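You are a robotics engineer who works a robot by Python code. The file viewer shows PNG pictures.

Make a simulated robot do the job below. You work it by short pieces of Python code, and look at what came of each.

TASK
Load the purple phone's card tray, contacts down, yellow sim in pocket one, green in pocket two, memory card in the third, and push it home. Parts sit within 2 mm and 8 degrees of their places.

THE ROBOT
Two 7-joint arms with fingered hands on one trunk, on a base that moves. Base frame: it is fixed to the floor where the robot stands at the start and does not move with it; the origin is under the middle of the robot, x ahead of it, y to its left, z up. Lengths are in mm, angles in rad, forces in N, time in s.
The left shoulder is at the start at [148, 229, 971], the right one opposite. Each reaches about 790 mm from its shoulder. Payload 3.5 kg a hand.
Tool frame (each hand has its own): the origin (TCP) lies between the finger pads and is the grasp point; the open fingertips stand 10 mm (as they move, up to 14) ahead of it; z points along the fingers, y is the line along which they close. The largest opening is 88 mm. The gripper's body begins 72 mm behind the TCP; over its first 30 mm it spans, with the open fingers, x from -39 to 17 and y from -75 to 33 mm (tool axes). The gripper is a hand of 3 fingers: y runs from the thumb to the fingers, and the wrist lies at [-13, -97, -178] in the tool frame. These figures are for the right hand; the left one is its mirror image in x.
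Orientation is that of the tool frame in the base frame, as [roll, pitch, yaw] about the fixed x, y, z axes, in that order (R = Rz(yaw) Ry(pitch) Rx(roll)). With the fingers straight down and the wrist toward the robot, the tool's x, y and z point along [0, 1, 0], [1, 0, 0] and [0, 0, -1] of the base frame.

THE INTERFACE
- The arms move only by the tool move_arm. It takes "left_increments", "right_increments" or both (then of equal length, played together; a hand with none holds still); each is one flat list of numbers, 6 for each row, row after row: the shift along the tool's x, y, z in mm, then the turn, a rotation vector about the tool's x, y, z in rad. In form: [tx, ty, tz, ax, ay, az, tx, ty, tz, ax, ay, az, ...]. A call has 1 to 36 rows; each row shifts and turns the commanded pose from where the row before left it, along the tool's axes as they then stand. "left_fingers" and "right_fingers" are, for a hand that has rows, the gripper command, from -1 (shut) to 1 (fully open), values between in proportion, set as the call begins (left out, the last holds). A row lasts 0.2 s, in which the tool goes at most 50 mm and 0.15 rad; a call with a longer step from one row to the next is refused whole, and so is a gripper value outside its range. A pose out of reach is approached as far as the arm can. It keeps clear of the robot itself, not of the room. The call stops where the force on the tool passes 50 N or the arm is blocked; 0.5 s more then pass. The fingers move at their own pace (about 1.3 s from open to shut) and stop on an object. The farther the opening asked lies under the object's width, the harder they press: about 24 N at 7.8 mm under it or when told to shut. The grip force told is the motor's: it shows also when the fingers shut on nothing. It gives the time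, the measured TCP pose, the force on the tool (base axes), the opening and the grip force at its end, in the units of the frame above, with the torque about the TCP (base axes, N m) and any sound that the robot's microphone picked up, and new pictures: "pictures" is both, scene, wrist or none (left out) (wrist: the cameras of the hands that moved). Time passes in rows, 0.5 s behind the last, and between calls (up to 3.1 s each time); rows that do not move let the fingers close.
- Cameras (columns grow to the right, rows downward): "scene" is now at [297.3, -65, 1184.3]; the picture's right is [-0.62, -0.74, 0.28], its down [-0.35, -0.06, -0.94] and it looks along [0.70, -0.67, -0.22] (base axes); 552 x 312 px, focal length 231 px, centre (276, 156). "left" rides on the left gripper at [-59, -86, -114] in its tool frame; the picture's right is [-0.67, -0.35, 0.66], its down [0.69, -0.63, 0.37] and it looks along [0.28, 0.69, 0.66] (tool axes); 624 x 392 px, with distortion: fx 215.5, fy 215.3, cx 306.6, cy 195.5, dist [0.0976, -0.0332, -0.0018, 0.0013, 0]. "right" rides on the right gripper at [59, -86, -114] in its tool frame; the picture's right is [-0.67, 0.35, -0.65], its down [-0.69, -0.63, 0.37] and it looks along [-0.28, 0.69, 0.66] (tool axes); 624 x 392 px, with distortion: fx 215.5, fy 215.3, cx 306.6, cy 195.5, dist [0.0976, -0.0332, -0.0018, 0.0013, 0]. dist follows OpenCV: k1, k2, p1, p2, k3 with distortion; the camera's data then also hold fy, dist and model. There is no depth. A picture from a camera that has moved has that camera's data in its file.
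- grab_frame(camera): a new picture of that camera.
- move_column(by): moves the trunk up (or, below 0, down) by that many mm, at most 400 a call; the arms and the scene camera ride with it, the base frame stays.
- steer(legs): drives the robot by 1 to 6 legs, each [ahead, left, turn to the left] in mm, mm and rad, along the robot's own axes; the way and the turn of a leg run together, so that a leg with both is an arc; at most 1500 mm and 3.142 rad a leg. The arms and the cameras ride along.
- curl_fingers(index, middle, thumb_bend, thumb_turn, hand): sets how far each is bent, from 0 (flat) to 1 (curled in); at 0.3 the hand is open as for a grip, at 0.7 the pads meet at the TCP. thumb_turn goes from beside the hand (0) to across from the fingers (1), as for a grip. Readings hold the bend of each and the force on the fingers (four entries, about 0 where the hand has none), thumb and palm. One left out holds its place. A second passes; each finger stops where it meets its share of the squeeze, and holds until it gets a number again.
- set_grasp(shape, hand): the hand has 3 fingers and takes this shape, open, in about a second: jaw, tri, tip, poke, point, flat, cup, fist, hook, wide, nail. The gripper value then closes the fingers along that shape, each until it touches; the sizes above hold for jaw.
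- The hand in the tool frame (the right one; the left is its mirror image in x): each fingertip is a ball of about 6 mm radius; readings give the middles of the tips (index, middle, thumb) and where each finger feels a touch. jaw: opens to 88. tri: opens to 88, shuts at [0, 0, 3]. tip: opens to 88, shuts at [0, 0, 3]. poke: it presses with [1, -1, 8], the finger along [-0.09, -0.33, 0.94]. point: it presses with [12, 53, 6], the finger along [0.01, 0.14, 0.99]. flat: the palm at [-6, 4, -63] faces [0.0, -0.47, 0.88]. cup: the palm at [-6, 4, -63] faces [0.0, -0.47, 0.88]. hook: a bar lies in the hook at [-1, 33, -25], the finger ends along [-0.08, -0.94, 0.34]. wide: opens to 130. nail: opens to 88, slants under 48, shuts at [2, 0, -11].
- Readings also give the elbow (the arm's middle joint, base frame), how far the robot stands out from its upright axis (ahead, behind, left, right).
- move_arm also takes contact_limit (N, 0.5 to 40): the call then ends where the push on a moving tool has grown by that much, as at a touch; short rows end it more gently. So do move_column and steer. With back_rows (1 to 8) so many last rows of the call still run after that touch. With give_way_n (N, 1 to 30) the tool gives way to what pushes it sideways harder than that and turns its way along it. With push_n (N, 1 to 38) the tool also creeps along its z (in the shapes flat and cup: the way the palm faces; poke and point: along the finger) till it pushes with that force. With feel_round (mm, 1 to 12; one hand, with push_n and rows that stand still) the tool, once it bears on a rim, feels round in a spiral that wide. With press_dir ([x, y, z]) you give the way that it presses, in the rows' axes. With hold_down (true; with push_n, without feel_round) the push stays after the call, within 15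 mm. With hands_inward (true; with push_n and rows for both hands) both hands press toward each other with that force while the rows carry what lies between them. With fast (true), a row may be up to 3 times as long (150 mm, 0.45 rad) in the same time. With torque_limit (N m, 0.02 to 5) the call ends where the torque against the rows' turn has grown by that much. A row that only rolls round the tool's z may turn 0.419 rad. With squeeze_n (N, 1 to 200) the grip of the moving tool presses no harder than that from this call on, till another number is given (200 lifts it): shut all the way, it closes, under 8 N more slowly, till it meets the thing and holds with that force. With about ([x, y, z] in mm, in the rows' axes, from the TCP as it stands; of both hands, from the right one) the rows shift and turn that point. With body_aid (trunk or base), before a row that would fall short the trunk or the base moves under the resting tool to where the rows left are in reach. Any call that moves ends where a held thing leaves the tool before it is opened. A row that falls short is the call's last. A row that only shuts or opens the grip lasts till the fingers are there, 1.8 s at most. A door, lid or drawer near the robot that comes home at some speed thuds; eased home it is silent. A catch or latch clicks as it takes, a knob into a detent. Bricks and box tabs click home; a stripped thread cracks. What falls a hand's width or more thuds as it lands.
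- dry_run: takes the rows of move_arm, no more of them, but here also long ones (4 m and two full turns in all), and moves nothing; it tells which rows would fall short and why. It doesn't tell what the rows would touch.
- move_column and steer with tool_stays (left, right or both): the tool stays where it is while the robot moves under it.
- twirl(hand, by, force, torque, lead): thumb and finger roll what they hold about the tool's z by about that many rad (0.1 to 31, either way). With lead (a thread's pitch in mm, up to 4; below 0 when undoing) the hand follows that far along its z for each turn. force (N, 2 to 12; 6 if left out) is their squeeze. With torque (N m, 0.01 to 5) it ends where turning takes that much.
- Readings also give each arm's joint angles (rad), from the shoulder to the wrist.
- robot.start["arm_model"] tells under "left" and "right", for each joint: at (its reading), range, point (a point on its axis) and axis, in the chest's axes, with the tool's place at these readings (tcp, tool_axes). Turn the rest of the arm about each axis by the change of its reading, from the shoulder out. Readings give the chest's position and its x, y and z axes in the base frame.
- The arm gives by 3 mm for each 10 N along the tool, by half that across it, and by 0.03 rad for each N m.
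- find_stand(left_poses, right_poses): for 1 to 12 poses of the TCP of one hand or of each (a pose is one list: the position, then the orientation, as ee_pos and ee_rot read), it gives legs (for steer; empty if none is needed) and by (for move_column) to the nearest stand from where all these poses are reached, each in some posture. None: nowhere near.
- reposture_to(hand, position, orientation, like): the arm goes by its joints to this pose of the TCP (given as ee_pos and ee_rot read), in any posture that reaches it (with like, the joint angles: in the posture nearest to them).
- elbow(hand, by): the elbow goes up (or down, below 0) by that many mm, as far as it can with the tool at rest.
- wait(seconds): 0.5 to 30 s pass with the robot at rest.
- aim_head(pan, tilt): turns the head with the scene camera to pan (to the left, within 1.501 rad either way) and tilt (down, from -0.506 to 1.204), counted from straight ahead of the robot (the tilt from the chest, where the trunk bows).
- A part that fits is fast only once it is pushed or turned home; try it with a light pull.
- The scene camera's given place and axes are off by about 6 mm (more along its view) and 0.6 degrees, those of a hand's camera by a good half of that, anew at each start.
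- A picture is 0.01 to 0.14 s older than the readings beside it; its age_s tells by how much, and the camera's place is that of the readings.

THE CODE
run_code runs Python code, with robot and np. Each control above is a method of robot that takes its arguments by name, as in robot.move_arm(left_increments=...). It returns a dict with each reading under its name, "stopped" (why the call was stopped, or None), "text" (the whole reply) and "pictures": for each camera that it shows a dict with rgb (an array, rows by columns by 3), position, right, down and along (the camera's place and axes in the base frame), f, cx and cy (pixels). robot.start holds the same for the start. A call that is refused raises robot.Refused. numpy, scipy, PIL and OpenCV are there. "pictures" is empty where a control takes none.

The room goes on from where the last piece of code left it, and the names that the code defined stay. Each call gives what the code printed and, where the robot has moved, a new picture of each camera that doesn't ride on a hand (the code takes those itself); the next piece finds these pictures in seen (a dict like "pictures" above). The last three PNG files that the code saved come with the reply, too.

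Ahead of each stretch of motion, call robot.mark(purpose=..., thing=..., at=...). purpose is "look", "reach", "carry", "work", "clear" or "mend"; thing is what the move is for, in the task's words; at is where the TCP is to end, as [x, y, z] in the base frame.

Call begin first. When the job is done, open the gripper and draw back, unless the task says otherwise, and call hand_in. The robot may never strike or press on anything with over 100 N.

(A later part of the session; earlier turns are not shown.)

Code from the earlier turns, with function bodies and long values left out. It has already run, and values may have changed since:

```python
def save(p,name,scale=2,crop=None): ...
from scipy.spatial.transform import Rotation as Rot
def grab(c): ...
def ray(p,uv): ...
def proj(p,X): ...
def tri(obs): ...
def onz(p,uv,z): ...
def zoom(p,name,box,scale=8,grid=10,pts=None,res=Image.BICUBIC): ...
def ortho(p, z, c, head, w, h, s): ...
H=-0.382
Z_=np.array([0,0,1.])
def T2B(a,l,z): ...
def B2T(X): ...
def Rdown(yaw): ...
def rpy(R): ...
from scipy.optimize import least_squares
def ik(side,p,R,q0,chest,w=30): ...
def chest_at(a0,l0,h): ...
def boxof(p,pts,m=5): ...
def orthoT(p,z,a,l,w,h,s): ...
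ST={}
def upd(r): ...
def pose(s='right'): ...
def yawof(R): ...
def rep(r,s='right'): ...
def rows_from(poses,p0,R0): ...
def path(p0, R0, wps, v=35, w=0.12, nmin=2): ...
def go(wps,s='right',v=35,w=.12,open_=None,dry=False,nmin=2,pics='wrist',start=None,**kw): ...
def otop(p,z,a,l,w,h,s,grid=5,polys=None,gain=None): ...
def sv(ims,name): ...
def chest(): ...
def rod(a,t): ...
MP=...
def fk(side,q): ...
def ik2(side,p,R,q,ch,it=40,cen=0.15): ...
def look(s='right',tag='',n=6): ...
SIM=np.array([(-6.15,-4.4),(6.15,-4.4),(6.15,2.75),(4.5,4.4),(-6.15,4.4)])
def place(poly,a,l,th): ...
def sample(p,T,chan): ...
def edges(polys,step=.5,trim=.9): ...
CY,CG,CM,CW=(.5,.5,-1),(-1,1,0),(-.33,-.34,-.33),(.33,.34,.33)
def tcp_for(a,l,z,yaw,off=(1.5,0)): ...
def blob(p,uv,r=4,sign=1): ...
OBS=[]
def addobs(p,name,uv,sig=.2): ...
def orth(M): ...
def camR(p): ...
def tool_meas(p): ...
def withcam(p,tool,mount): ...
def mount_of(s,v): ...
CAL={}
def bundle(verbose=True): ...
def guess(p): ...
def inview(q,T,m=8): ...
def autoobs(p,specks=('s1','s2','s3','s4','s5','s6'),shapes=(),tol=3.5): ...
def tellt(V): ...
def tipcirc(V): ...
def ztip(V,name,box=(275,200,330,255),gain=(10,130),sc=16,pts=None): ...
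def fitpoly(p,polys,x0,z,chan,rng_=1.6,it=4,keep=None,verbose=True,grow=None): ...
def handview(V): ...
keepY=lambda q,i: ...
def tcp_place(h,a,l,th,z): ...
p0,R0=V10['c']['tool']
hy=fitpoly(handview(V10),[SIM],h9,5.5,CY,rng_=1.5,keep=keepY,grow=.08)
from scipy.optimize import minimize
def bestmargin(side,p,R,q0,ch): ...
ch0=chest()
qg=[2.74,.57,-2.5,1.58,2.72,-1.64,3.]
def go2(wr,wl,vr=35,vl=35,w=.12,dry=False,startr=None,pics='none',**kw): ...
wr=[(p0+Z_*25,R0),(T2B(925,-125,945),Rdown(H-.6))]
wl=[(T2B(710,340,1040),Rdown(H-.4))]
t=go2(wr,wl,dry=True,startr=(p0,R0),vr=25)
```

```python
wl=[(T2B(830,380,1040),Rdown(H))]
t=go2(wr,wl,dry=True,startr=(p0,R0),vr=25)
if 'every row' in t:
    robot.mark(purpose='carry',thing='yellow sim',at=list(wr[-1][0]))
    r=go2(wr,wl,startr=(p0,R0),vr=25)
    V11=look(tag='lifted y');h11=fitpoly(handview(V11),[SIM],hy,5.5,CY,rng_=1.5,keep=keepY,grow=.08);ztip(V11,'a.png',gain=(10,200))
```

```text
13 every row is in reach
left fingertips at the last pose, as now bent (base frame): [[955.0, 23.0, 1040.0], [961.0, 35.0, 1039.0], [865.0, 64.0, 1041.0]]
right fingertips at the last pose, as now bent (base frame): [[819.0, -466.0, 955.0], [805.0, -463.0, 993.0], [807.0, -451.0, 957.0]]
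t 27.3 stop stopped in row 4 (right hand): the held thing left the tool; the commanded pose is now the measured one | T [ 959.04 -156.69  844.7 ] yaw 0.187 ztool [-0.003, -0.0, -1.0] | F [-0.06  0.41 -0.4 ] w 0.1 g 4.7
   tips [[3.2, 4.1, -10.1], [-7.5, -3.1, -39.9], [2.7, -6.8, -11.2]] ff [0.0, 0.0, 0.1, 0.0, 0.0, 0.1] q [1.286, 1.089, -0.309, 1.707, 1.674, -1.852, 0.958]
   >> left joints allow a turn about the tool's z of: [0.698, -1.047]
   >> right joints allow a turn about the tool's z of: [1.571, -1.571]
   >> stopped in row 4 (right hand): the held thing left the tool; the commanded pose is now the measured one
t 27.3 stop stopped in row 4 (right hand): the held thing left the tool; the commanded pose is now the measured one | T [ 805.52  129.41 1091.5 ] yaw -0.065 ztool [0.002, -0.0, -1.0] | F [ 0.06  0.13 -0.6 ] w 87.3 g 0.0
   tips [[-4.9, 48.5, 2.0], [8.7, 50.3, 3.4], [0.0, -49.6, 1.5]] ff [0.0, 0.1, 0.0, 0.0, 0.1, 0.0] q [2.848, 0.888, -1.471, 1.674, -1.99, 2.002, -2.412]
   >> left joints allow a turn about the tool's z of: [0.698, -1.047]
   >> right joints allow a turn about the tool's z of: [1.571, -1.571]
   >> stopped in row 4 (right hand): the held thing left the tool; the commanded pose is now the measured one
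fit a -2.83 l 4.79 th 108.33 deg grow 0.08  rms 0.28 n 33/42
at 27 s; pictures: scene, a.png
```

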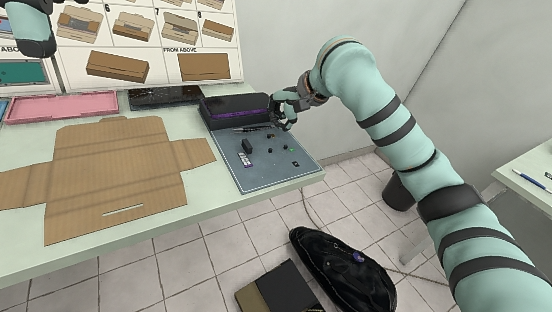

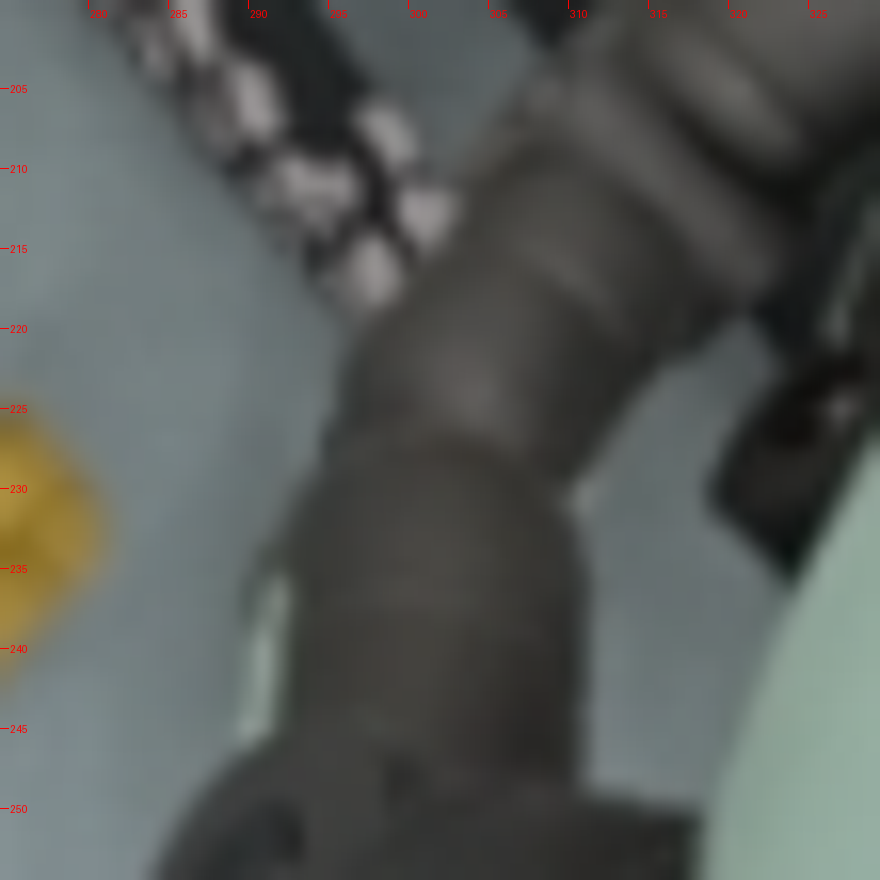

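```python
autoobs(V11,shapes=('g','p1','p2'));bundle(False);tellt(V11)
save(V11,'a.png',2.5)
sv([otop(V11['c'],CAL['zm']+.6,955,-144,40,40,20)],'b.png')
ztip(V11,'c.png',box=(245,205,300,260),gain=(10,200))
```

```text
[('s1', [0.8, 0.8]), ('s2', [1.6, 0.5]), ('s3', [1.0, 0.1]), ('s4', [2.2, 0.2]), ('g', [0.25, -0.33]), ('p1', [0.32, -0.8]), ('p2', [0.27, -0.79])]
tool [ 958.73 -155.72  844.98] yaw 10.8 tips [[962.1821072004594, -151.79969117205988, 855.0715593915679], [951.5709707178493, -154.3308279121892, 856.1972277930913]] zm 822.91
at 27 s; pictures: a.png, b.png, c.png
```

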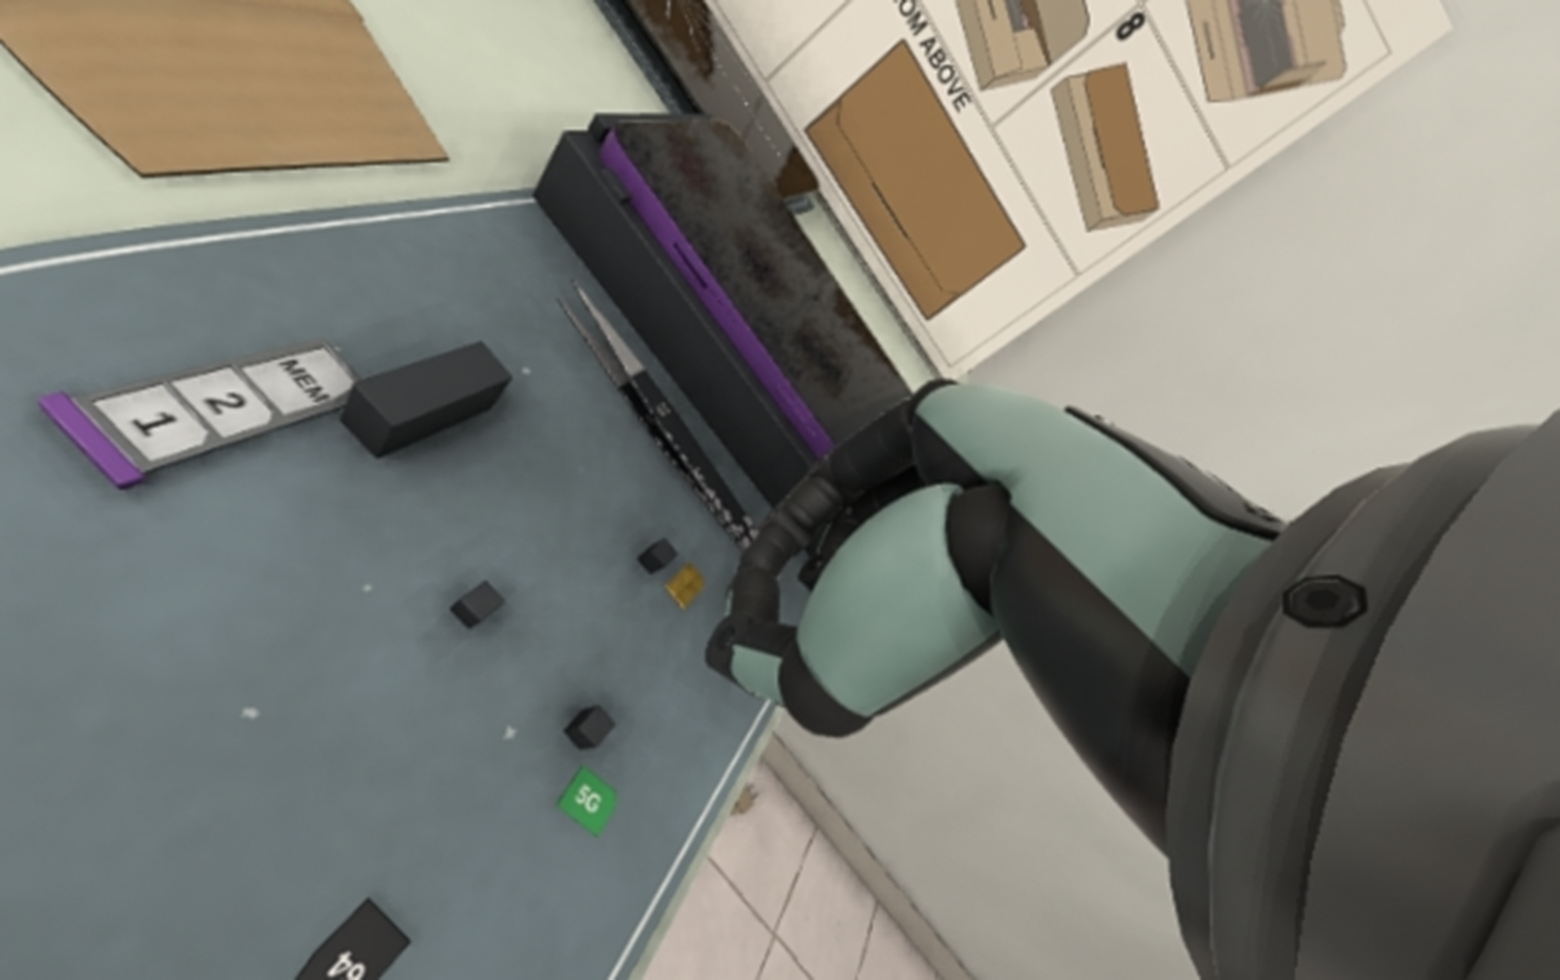

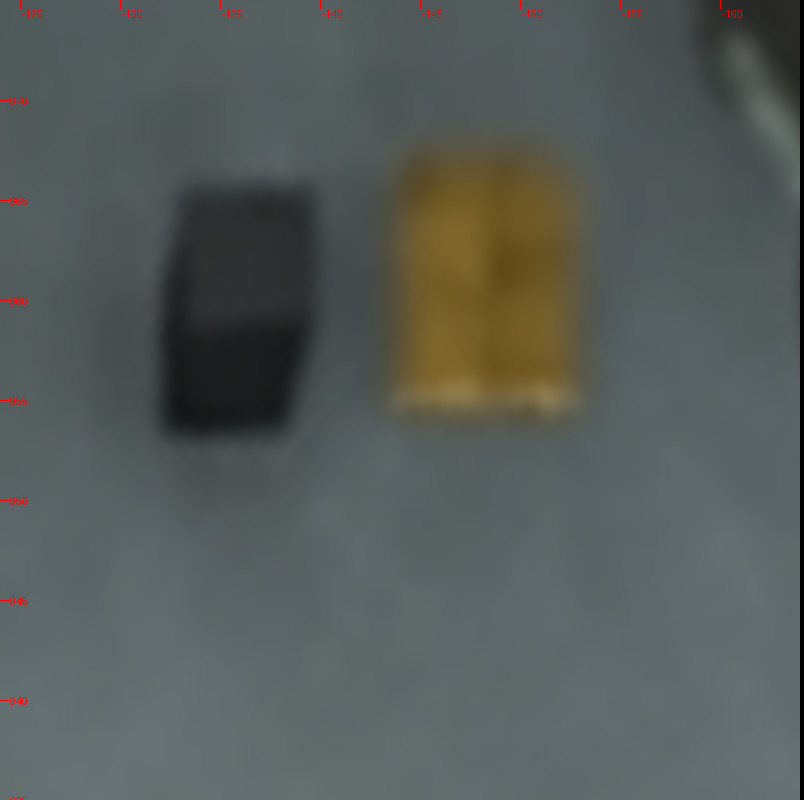

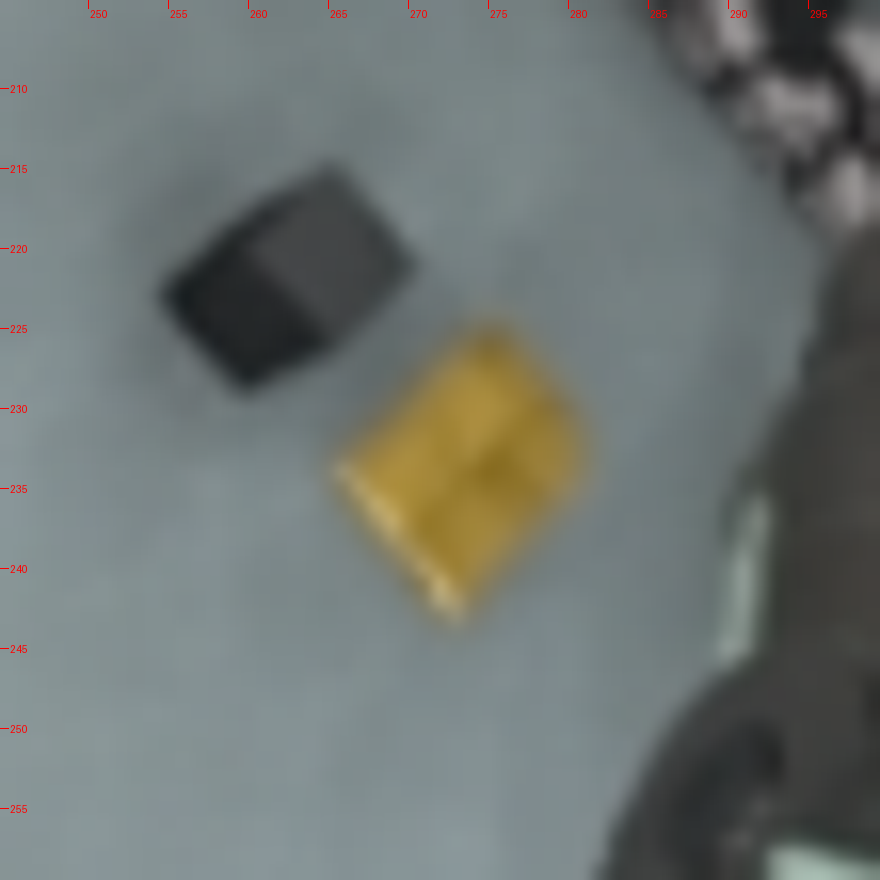

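```python
SIMF=(SIM*[1,-1])[::-1]
CYF=(.6,.4,-1)
yf=fitpoly(V11['c'],[SIMF],(960.8,-148.3,np.radians(90)),CAL['zm']+.6,CYF)
def tcp_for(a,l,z,yaw,off=(1.5,0),pitch=0,roll=0):
    R=Rdown(H+yaw)@Rot.from_rotvec([0,roll,0]).as_matrix()@Rot.from_rotvec([pitch,0,0]).as_matrix();R0=Rdown(H+yaw)
    return T2B(a,l,z)-R0[:,0]*off[0]-R0[:,1]*off[1],R
tg=tcp_for(yf[0],yf[1],821.5,yf[2]-np.pi/2+np.radians(2),off=(1.3,-1.2),pitch=-.017);print(B2T(tg[0]))
robot.mark(purpose='mend',thing='yellow sim',at=list(tg[0]-Z_*3.5))
r=go([(tg[0]+Z_*8,tg[1]),tg],start=V11['c']['tool'],v=7,open_=13,pics='none')
V12=look(tag='over yf')
def locate(V,shapes=('g','p1','p2'),specks=('s1','s2','s3','s4','s5','s6'),verbose=True):
    # pose of the hand from fixed marks, calibration held fixed
    n0=len(OBS);autoobs(V,specks=specks,shapes=shapes);ob=OBS[n0:];tm=tool_meas(V)
    def tl(d): return tm[0]+d[:3],Rot.from_rotvec(d[3:]).as_matrix()@tm[1]
    def f(d):
        q=withcam(V,tl(d),CAL['mo'][V['cam']])
        e=((proj(q,[T2B(*CAL['X'][o[1]]) for o in ob])-np.array([o[2] for o in ob]))/np.array([o[3] for o in ob])[:,None]).ravel() if ob else []
        return np.r_[d[:3]/.55,d[3:]/.0016,e]
    s=least_squares(f,np.zeros(6),loss='soft_l1',f_scale=2,x_scale=[1,1,1,.003,.003,.003]);V['c']=withcam(V,tl(s.x),CAL['mo'][V['cam']])
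    tp,tR=V['c']['tool']
    if verbose: print('tool',B2T(tp),'yaw %.1f'%np.degrees(yawof(tR)),'ztool',B2T(tR[:,2]).round(3).tolist(),'corr',B2T(s.x[:3]),'rms %.2f'%np.sqrt(np.mean(s.fun**2)))
    return V['c']['tool']
tp,tR=locate(V12);print('card in tool',tR.T@(T2B(yf[0],yf[1],CAL['zm'])-tp));ztip(V12,'a.png',gain=(10,150))
```

```text
fit a 960.75 l -148.37 th 88.83 deg grow 0.02  rms 0.09 n 68/68
[ 961.97 -149.65  821.5 ]
t 28.6 stop None | T [ 962.79 -148.07  823.5 ] yaw 0.014 ztool [0.019, 0.002, -1.0] | F [-0.35  0.07 -0.4 ] w 12.0 g 0.1
   tips [[1.4, 12.1, -9.8], [-7.5, -3.1, -39.9], [2.1, -12.3, -10.7]] ff [0.1, 0.1, 0.0, 0.1, 0.0, 0.1] q [1.257, 1.075, -0.367, 1.768, 1.529, -1.838, 1.171]
   >> right joints allow a turn about the tool's z of: [1.222, -1.92]
[('s1', [0.7, 0.1]), ('s2', [0.7, 0.7]), ('s3', [0.9, 1.0]), ('s4', [0.5, 1.4]), ('g', [-0.06, -0.78]), ('p1', [-0.14, -0.22]), ('p2', [-0.07, -0.21])]
tool [ 962.73 -148.2   822.1 ] yaw 0.9 ztool [0.018, 0.001, -1.0] corr [ 0.23  0.39 -0.57] rms 0.36
card in tool [-0.14 -1.96 -0.84]
at 29 s; pictures: scene, a.png
```

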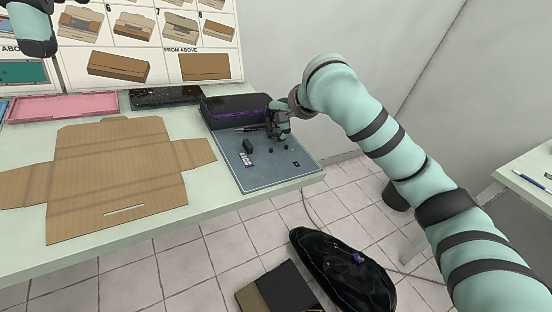

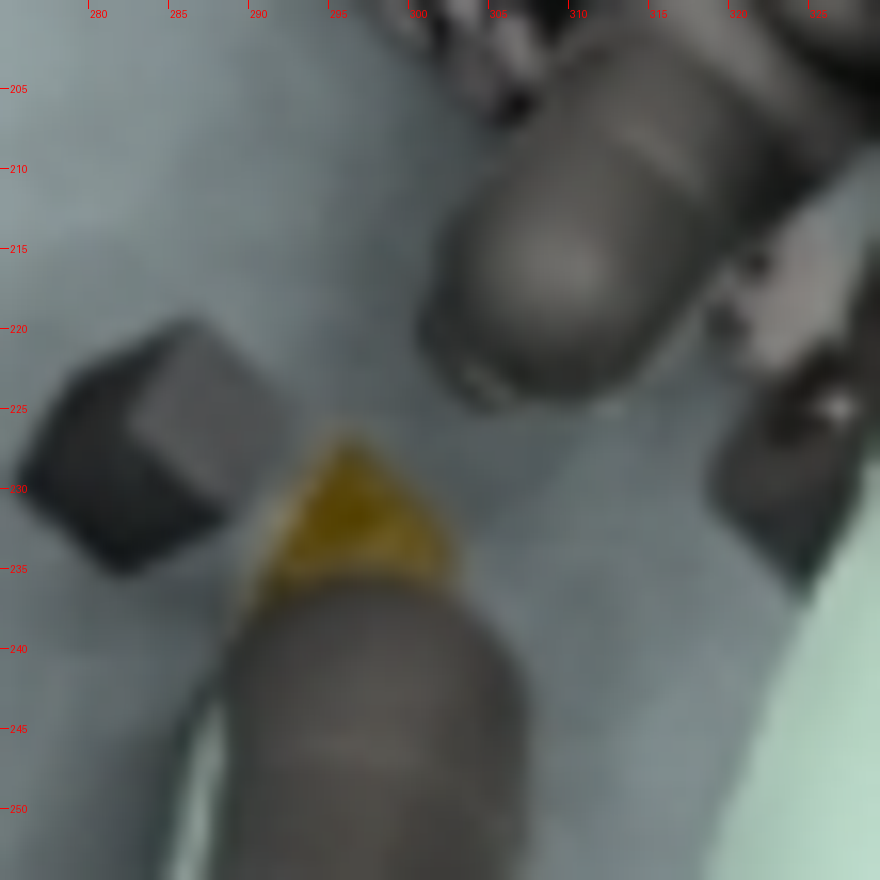

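```python
r=upd(robot.move_arm(right_increments=[-1.5,-1.5,.8,0,0,0, 0,0,1.2,0,0,0]));
r=upd(robot.move_arm(right_increments=[0]*6*5,push_n=3));rep(r)
V13=look(tag='down yf');tp,tR=locate(V13);print('card in tool',tR.T@(T2B(yf[0],yf[1],CAL['zm'])-tp));ztip(V13,'a.png',gain=(10,150))
```

```text
t 30.4 stop None | T [ 960.48 -150.61  818.6 ] yaw 0.016 ztool [0.022, 0.0, -1.0] | F [-0.96 -0.82  4.5 ] w 12.5 g 0.1
   tips [[1.6, 12.9, -10.3], [-7.5, -3.1, -39.9], [0.9, -12.8, -11.7]] ff [1.3, 0.1, 0.1, 0.0, 2.8, 0.1] q [1.239, 1.077, -0.361, 1.773, 1.518, -1.822, 1.161]
   >> right_touch: [[4.8, 8.8, -5.2], -, [0.4, -11.3, -5.1]]
   >> right joints allow a turn about the tool's z of: [1.222, -1.92]
[('s1', [-0.5, -0.3]), ('s2', [-0.5, -0.8]), ('s3', [-0.6, -0.8]), ('s4', [-0.6, -1.1]), ('g', [0.13, 0.51]), ('p1', [0.06, 0.19]), ('p2', [0.04, 0.21])]
tool [ 961.02 -150.67  817.98] yaw 1.0 ztool [0.02, -0.0, -1.0] corr [-0.19 -0.35  0.27] rms 0.26
card in tool [ 2.3  -0.13 -4.93]
at 30 s; pictures: scene, a.png
```

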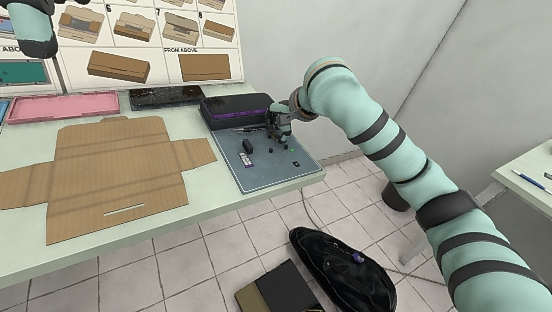

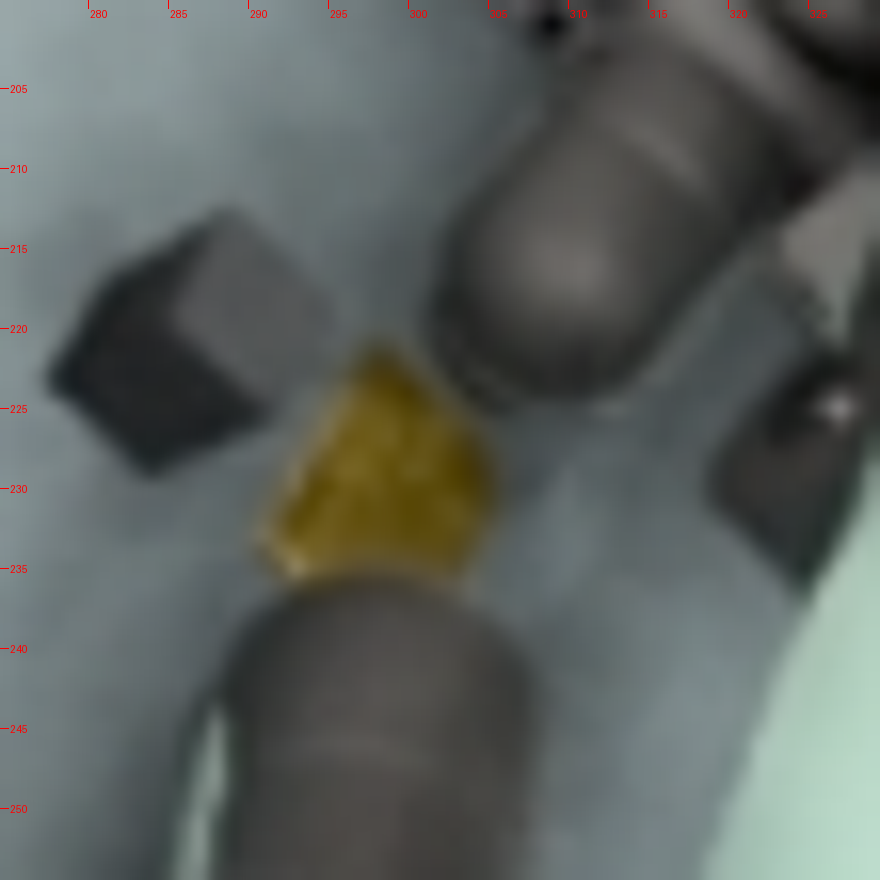

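```python
r=upd(robot.move_arm(right_increments=[1.0,0,-.4,0,0,0]));rep(r)
V14=look(tag='down yf2',n=3);tp,tR=locate(V14);print('card in tool',tR.T@(T2B(yf[0],yf[1],CAL['zm'])-tp))
r=upd(robot.move_arm(right_increments=[0]*6*4,right_fingers=-1,squeeze_n=3,push_n=2.5));rep(r)
V15=look(tag='shut yf');tp,tR=locate(V15);ztip(V15,'a.png',gain=(10,150))
keepF=lambda q,i:(i[1]==2 and q[0]>0) or q[1]>4.3 or (q[0]>6) or (q[0]<-6 and q[1]>2)
hf=fitpoly(handview(V15),[SIMF],(-1.5,1.5,np.radians(88)),5.5,CYF,rng_=2,keep=keepF,grow=.05)
sv([otop(handview(V),5.5,-1,2,26,26,22,gain=(10,150),polys=[place(SIMF,*hf[:3])]) for V in (V14,V15)],'b.png')
```

```text
t 31.0 stop None | T [ 960.2  -150.19  818.7 ] yaw 0.014 ztool [0.022, 0.001, -1.0] | F [-1.17 -1.65  5.6 ] w 13.6 g 0.0
   tips [[1.6, 12.9, -10.3], [-7.5, -3.1, -39.9], [0.9, -12.8, -11.7]] ff [2.4, 0.0, 0.1, 0.0, 2.5, 0.1] q [1.239, 1.077, -0.361, 1.775, 1.518, -1.824, 1.164]
   >> right_touch: [[4.8, 9.2, -6.0], -, [1.4, -10.4, -5.0]]
   >> right joints allow a turn about the tool's z of: [1.222, -1.92]
[('s1', [-0.5, -0.4]), ('s2', [-0.6, -0.7]), ('s3', [-0.7, -0.7]), ('s4', [-0.8, -1.0]), ('g', [0.07, 0.53]), ('p1', [0.07, 0.25]), ('p2', [0.07, 0.26])]
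tool [ 960.8  -150.24  818.06] yaw 0.9 ztool [0.02, 0.0, -1.0] corr [-0.14 -0.35  0.23] rms 0.23
card in tool [ 1.87  0.07 -4.85]
t 32.2 stop None | T [ 960.96 -149.13  819.9 ] yaw 0.017 ztool [0.02, 0.0, -1.0] | F [0.87 0.78 1.8 ] w 8.1 g 3.0
   tips [[2.5, 8.3, -10.2], [-6.9, -2.8, -44.4], [1.8, -11.6, -11.9]] ff [2.0, 0.0, 0.0, 0.0, 0.9, 0.1] q [1.241, 1.079, -0.363, 1.777, 1.524, -1.827, 1.168]
   >> right_touch: [[5.0, 5.3, -4.6], -, [-1.1, -6.1, -6.3]]
   >> right joints allow a turn about the tool's z of: [1.222, -1.92]
[('s1', [0.5, -0.8]), ('s2', [0.6, -0.5]), ('s3', [0.9, -0.2]), ('s4', [0.3, -0.1]), ('g', [0.32, -0.53]), ('p1', [0.15, 0.27]), ('p2', [0.24, 0.29])]
tool [ 960.84 -149.47  818.59] yaw 1.0 ztool [0.019, -0.001, -1.0] corr [-0.06 -0.05 -0.77] rms 0.36
fit a -2.09 l 1.93 th 91.44 deg grow 0.05  rms 0.20 n 30/37
at 32 s; pictures: scene, a.png, b.png
```

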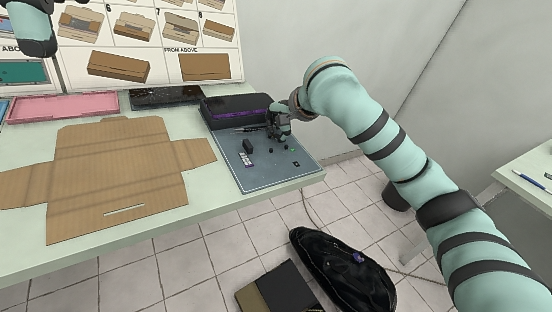

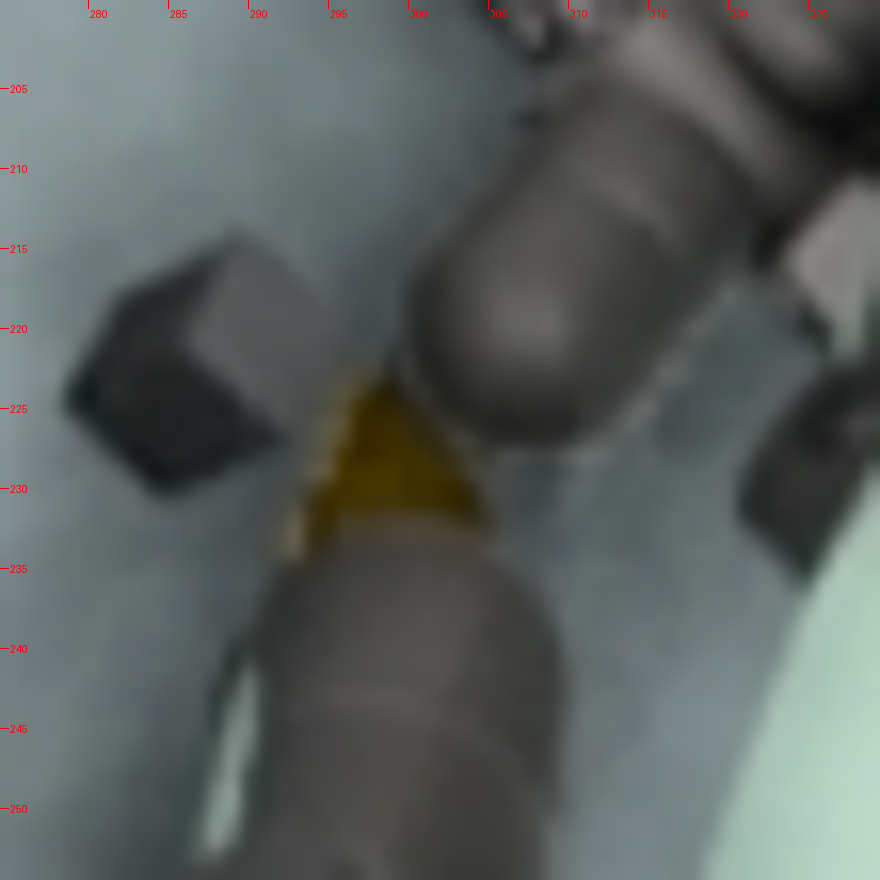

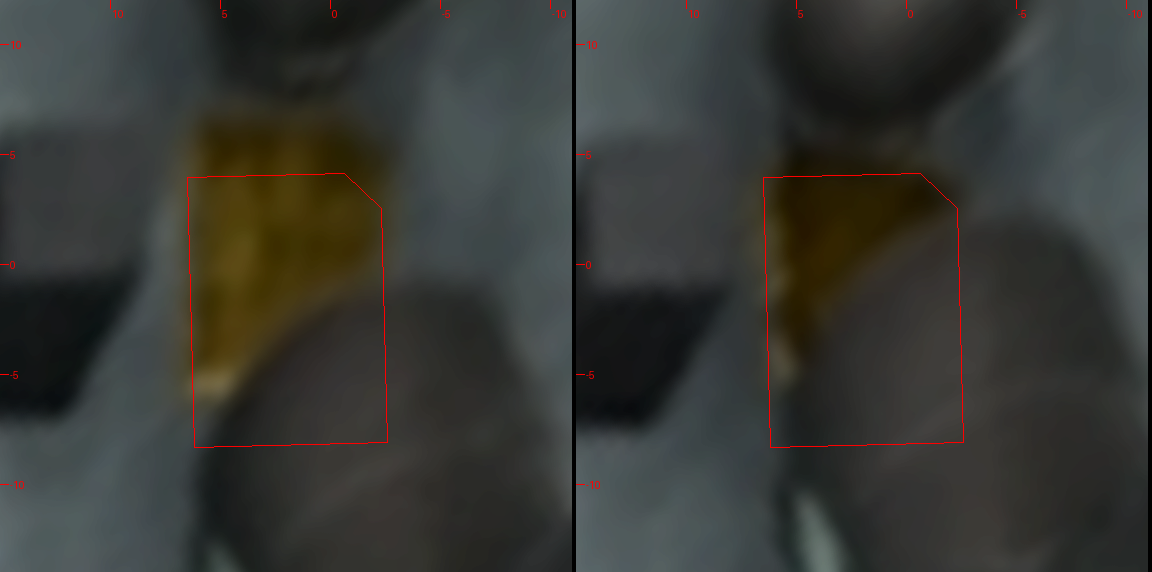

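```python
robot.mark(purpose='mend',thing='yellow sim',at=list(pose()[0]+Z_*2.5))
r=upd(robot.move_arm(right_increments=[0,0,-1.2,0,0,0, 0,0,-1.3,0,0,0]));rep(r)
V16=look(tag='up yf');tp,tR=locate(V16)
r=upd(robot.wait(seconds=1.5));rep(r)
V17=look(tag='up yf2');ztip(V17,'a.png',gain=(10,150))
sv([otop(handview(V),5.5,-1,2,24,26,20,gain=(10,130),polys=[place(SIMF,-1.2,1.7,np.pi/2)]) for V in (V15,V16,V17)],'b.png')
```

```text
t 33.2 stop stopped in row 2 (right hand): the held thing left the tool; the commanded pose is now the measured one | T [ 960.73 -149.65  819.2 ] yaw 0.017 ztool [0.02, 0.0, -1.0] | F [-0.5  -1.17  0.  ] w 0.1 g 2.9
   tips [[3.7, 4.4, -10.3], [-7.0, -2.8, -40.9], [1.9, -6.7, -11.0]] ff [0.1, 0.1, 0.0, 0.0, 0.1, 0.0] q [1.244, 1.08, -0.363, 1.777, 1.527, -1.829, 1.169]
   >> right joints allow a turn about the tool's z of: [1.222, -1.92]
   >> stopped in row 2 (right hand): the held thing left the tool; the commanded pose is now the measured one
[('s1', [-0.5, -0.4]), ('s2', [-0.5, -1.0]), ('s3', [-0.6, -0.8]), ('s4', [-0.6, -1.2]), ('g', [0.12, 0.51]), ('p1', [0.13, 0.25]), ('p2', [0.12, 0.27])]
tool [ 960.57 -149.79  819.67] yaw 1.0 ztool [0.018, -0.0, -1.0] corr [-0.19 -0.35  0.24] rms 0.25
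t 34.7 stop None | T [ 960.83 -149.61  819.1 ] yaw 0.017 ztool [0.02, 0.0, -1.0] | F [ 0.52 -0.76 -0.1 ] w 0.1 g 3.2
   tips [[3.2, 2.9, -11.5], [-7.5, -3.2, -44.8], [1.9, -5.8, -11.4]] ff [0.0, 0.0, 0.0, 0.0, 0.1, 0.1] q [1.244, 1.08, -0.363, 1.777, 1.527, -1.829, 1.169]
at 35 s; pictures: scene, a.png, b.png
```

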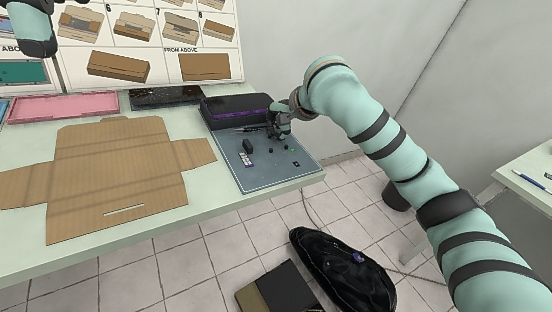

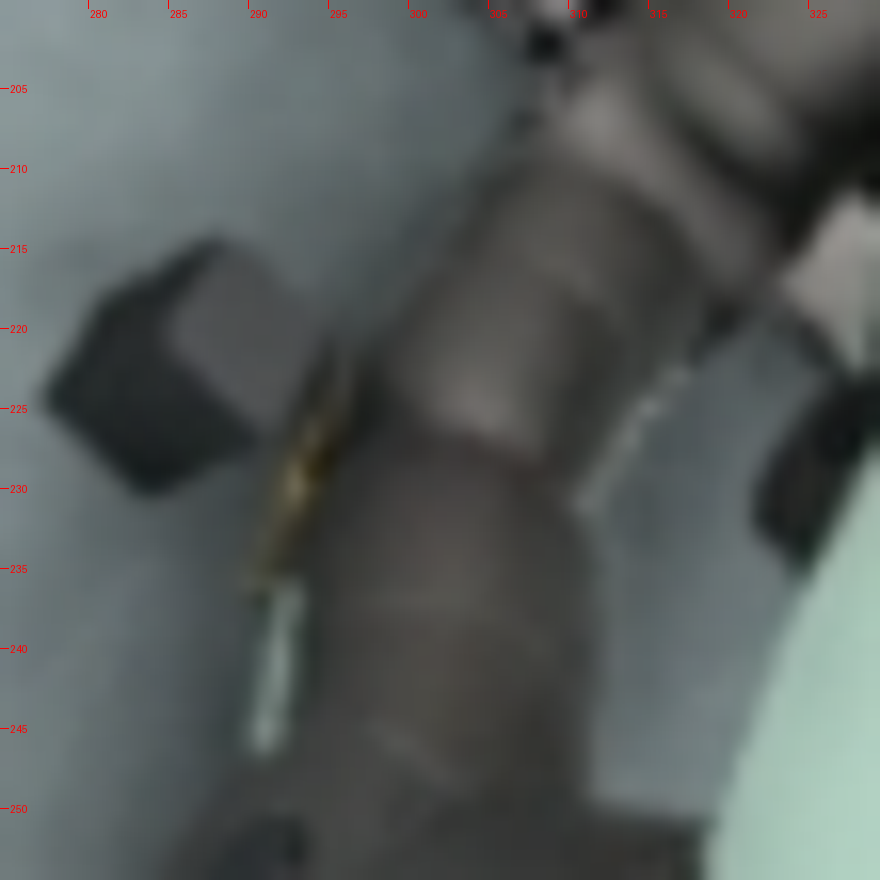

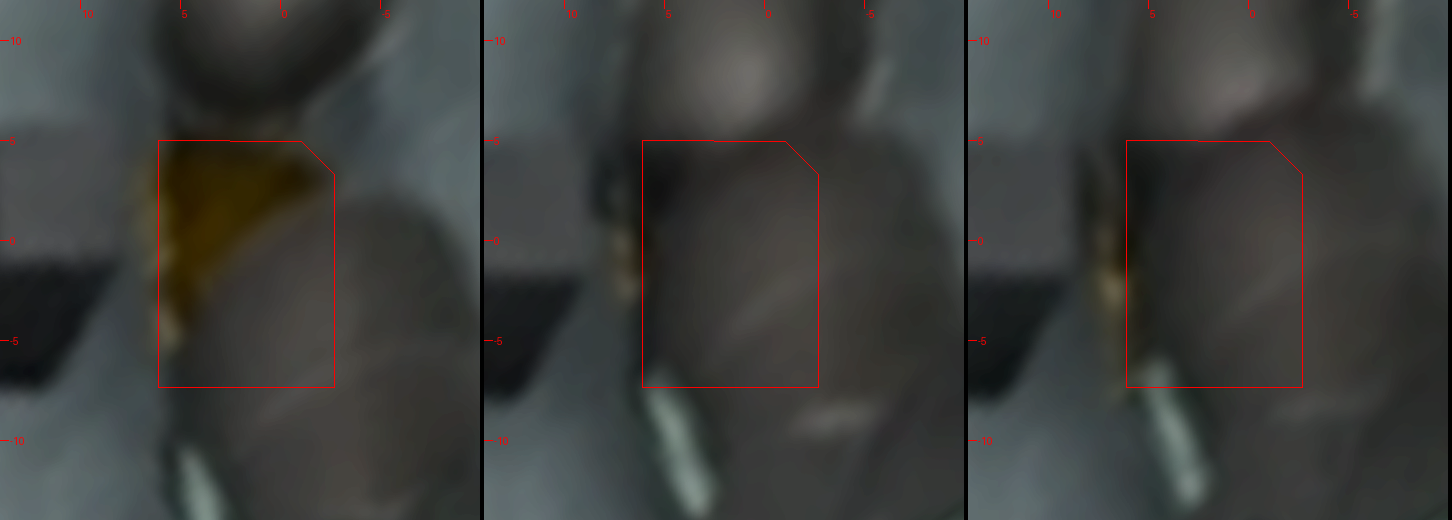

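```python
r=upd(robot.move_arm(right_increments=[0,0,-1.0,0,0,0, 0,0,0,0,0,0, 0,0,0,0,0,0],right_fingers=14/44-1));rep(r)
V18=look(tag='open yf');tp,tR=locate(V18)
yf=fitpoly(V18['c'],[SIMF],yf,CAL['zm']+.6,CYF,rng_=2,keep=lambda q,i:q[0]>6 or (q[1]>4.3 and q[0]>-3) or (q[1]<-2.7 and q[0]>3),grow=.05)
print('card in tool',tR.T@(T2B(yf[0],yf[1],CAL['zm'])-tp))
sv([otop(V18['c'],CAL['zm']+.6,960,-148,26,26,24,gain=(10,130),polys=[place(SIMF,*yf[:3])])],'b.png')
```

```text
t 35.7 stop None | T [ 961.9  -150.15  819.7 ] yaw 0.017 ztool [0.02, 0.0, -1.0] | F [-0.45  0.04 -0.9 ] w 13.6 g 0.0
   tips [[1.6, 12.9, -10.9], [-7.1, -3.9, -39.8], [1.8, -12.7, -12.0]] ff [0.1, 0.1, 0.1, 0.1, 0.1, 0.0] q [1.246, 1.082, -0.363, 1.775, 1.529, -1.831, 1.168]
   >> right joints allow a turn about the tool's z of: [1.222, -1.92]
[('s1', [1.0, 0.2]), ('s2', [1.8, -0.5]), ('s3', [1.1, -0.8]), ('s4', [2.4, -1.2]), ('g', [0.51, -0.24]), ('p1', [0.48, -0.47]), ('p2', [0.47, -0.44])]
tool [ 960.83 -150.21  820.62] yaw 1.0 ztool [0.018, 0.0, -1.0] corr [-0.55  0.36  0.18] rms 0.31
fit a 960.50 l -147.95 th 96.15 deg grow 0.05  rms 0.11 n 31/31
card in tool [ 2.27 -0.25 -2.29]
at 36 s; pictures: scene, b.png
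```

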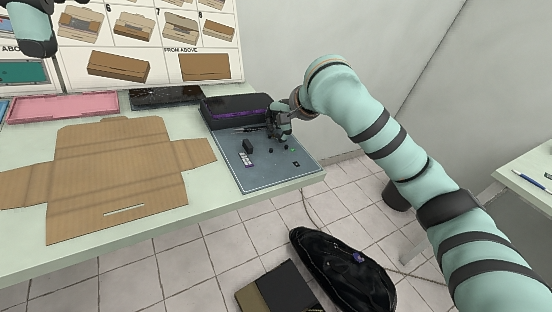

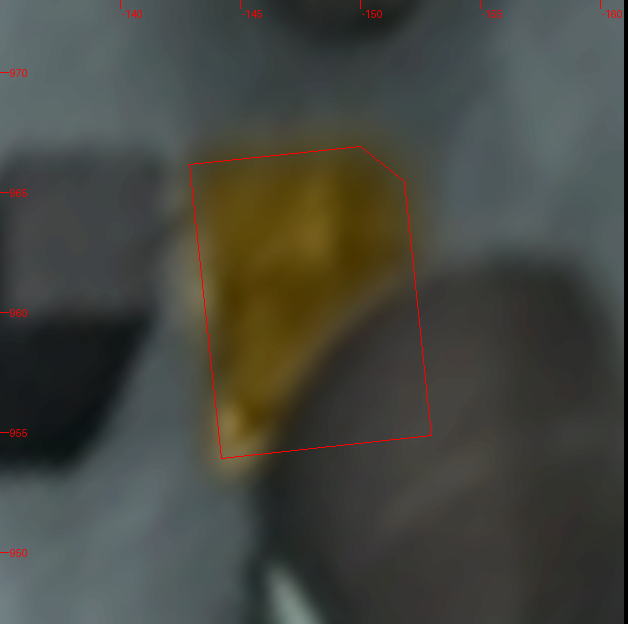

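```python
r=upd(robot.move_arm(right_increments=[.4,.3,1.5,0,0,0]+[0]*6*5,push_n=4.5));rep(r)
r=upd(robot.move_arm(right_increments=[0]*6*4,right_fingers=-1,squeeze_n=6,push_n=4.5));rep(r)
V19=look(tag='shut yf3');tp,tR=locate(V19);ztip(V19,'a.png',gain=(10,150))
sv([otop(handview(V),5.5,-1,2,24,26,20,gain=(10,130),polys=[place(SIMF,-1.2,1.7,np.pi/2)]) for V in (V15,V19)],'b.png')
```

```text
t 37.2 stop None | T [ 961.42 -148.94  819.5 ] yaw 0.017 ztool [0.022, 0.0, -1.0] | F [-0.3  -0.33  5.8 ] w 14.6 g 0.0
   tips [[1.6, 12.9, -10.9], [-6.9, -3.0, -40.1], [1.9, -14.5, -12.4]] ff [3.6, 0.0, 0.0, 0.1, 2.1, 0.0] q [1.243, 1.077, -0.365, 1.77, 1.518, -1.82, 1.161]
   >> right_touch: [[5.3, 9.9, -5.1], -, [1.6, -12.3, -5.6]]
   >> right joints allow a turn about the tool's z of: [1.222, -1.92]
t 38.5 stop None | T [ 960.88 -149.48  817.1 ] yaw 0.017 ztool [0.02, 0.0, -1.0] | F [ 0.99 -1.11  2.8 ] w 8.0 g 6.0
   tips [[2.0, 9.0, -11.6], [-6.8, -3.0, -44.2], [2.0, -11.2, -12.1]] ff [6.5, 0.0, 0.1, 0.0, 5.6, 0.1] q [1.241, 1.079, -0.365, 1.773, 1.52, -1.822, 1.164]
   >> right_touch: [[3.6, 4.7, -5.3], -, [3.5, -7.9, -6.3]]
   >> right joints allow a turn about the tool's z of: [1.222, -1.92]
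[('s1', [-1.6, 0.2]), ('s2', [-2.6, 0.6]), ('s3', [-1.9, 0.7]), ('s4', [-3.4, 1.1]), ('g', [-0.67, 0.74]), ('p1', [-0.71, 0.28]), ('p2', [-0.75, 0.29])]
tool [ 961.27 -149.69  817.95] yaw 0.9 ztool [0.019, -0.0, -1.0] corr [ 0.57 -0.49  0.41] rms 0.41
at 39 s; pictures: scene, a.png, b.png
```

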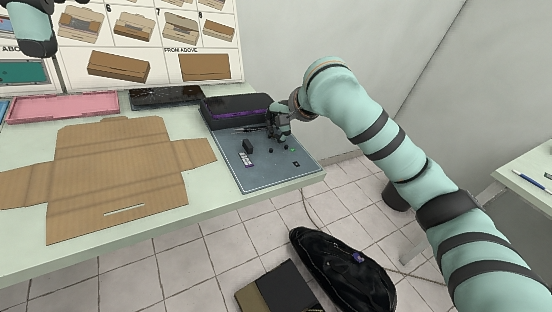

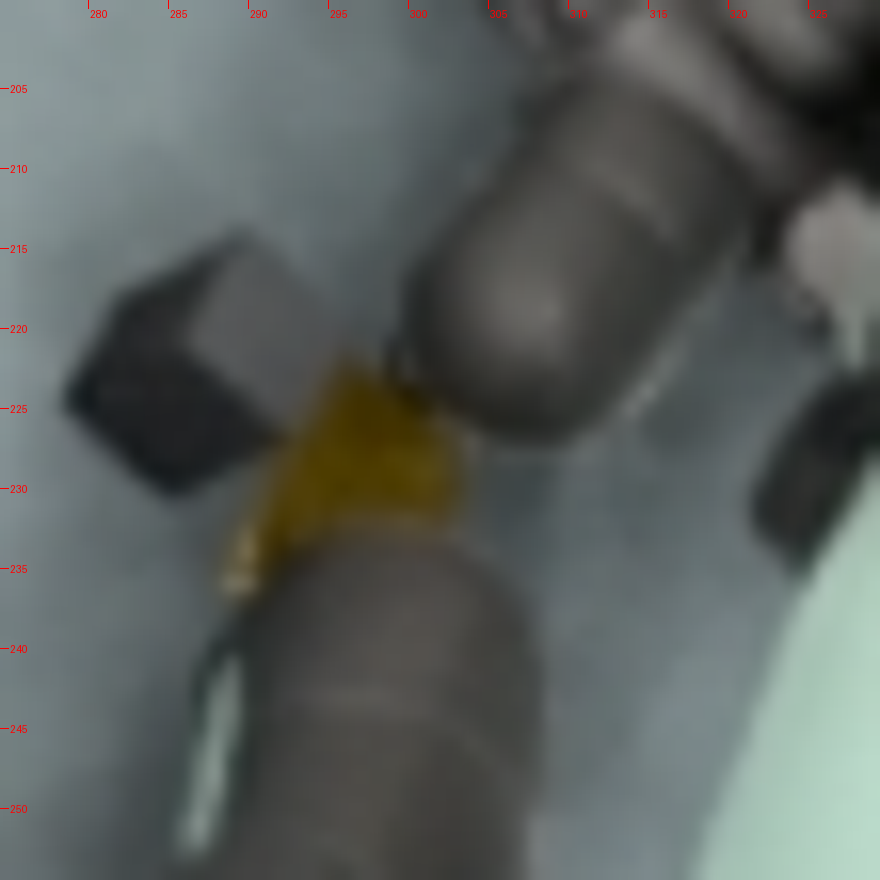

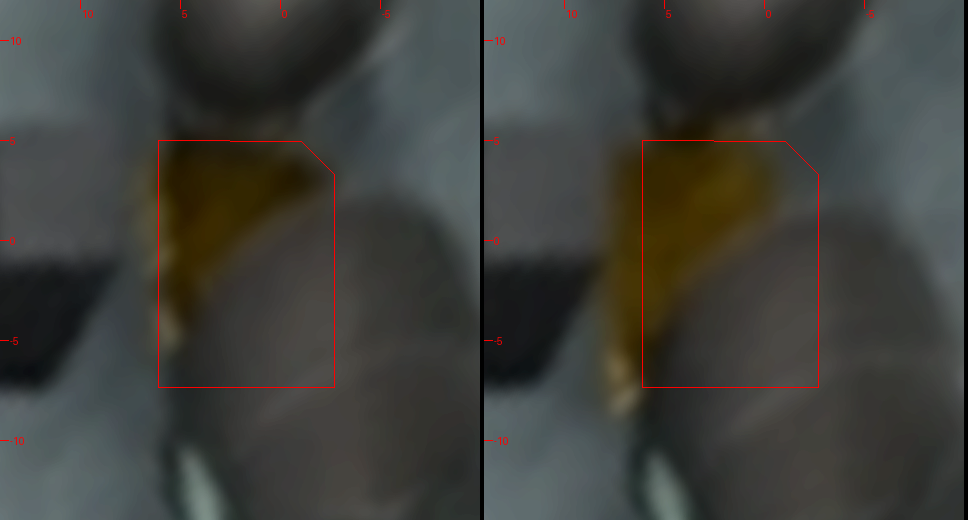

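```python
r=upd(robot.move_arm(right_increments=[0,0,-1.5,0,0,0, 0,0,-1.8,0,0,0]));rep(r)
V20=look(tag='up yf3');tp,tR=locate(V20);ztip(V20,'a.png',gain=(10,150))
sv([otop(handview(V),5.5,-1,2,24,26,20,gain=(10,130),polys=[place(SIMF,-1.2,1.7,np.pi/2)]) for V in (V19,V20)],'b.png')
```

```text
t 39.4 stop None | T [ 960.77 -148.66  821.2 ] yaw 0.017 ztool [0.02, 0.0, -1.0] | F [-0.22  0.02  0.7 ] w 6.8 g 3.3
   tips [[3.2, 9.2, -10.3], [-7.1, -2.3, -48.2], [0.6, -12.2, -11.3]] ff [2.4, 0.1, 0.0, 0.0, 2.4, 0.1] q [1.248, 1.08, -0.367, 1.773, 1.527, -1.829, 1.168]
   >> right_touch: [[2.2, 4.6, -4.8], -, [3.1, -7.8, -4.8]]
   >> right joints allow a turn about the tool's z of: [1.222, -1.92]
[('s1', [-1.1, -0.7]), ('s2', [-1.8, 0.1]), ('s3', [-0.9, 0.4]), ('s4', [-2.7, 0.9]), ('g', [-0.33, 0.23]), ('p1', [-0.49, 0.6]), ('p2', [-0.44, 0.61])]
tool [ 961.15 -149.48  820.03] yaw 1.0 ztool [0.019, -0.001, -1.0] corr [ 0.47 -0.54 -0.37] rms 0.40
at 39 s; pictures: scene, a.png, b.png
```

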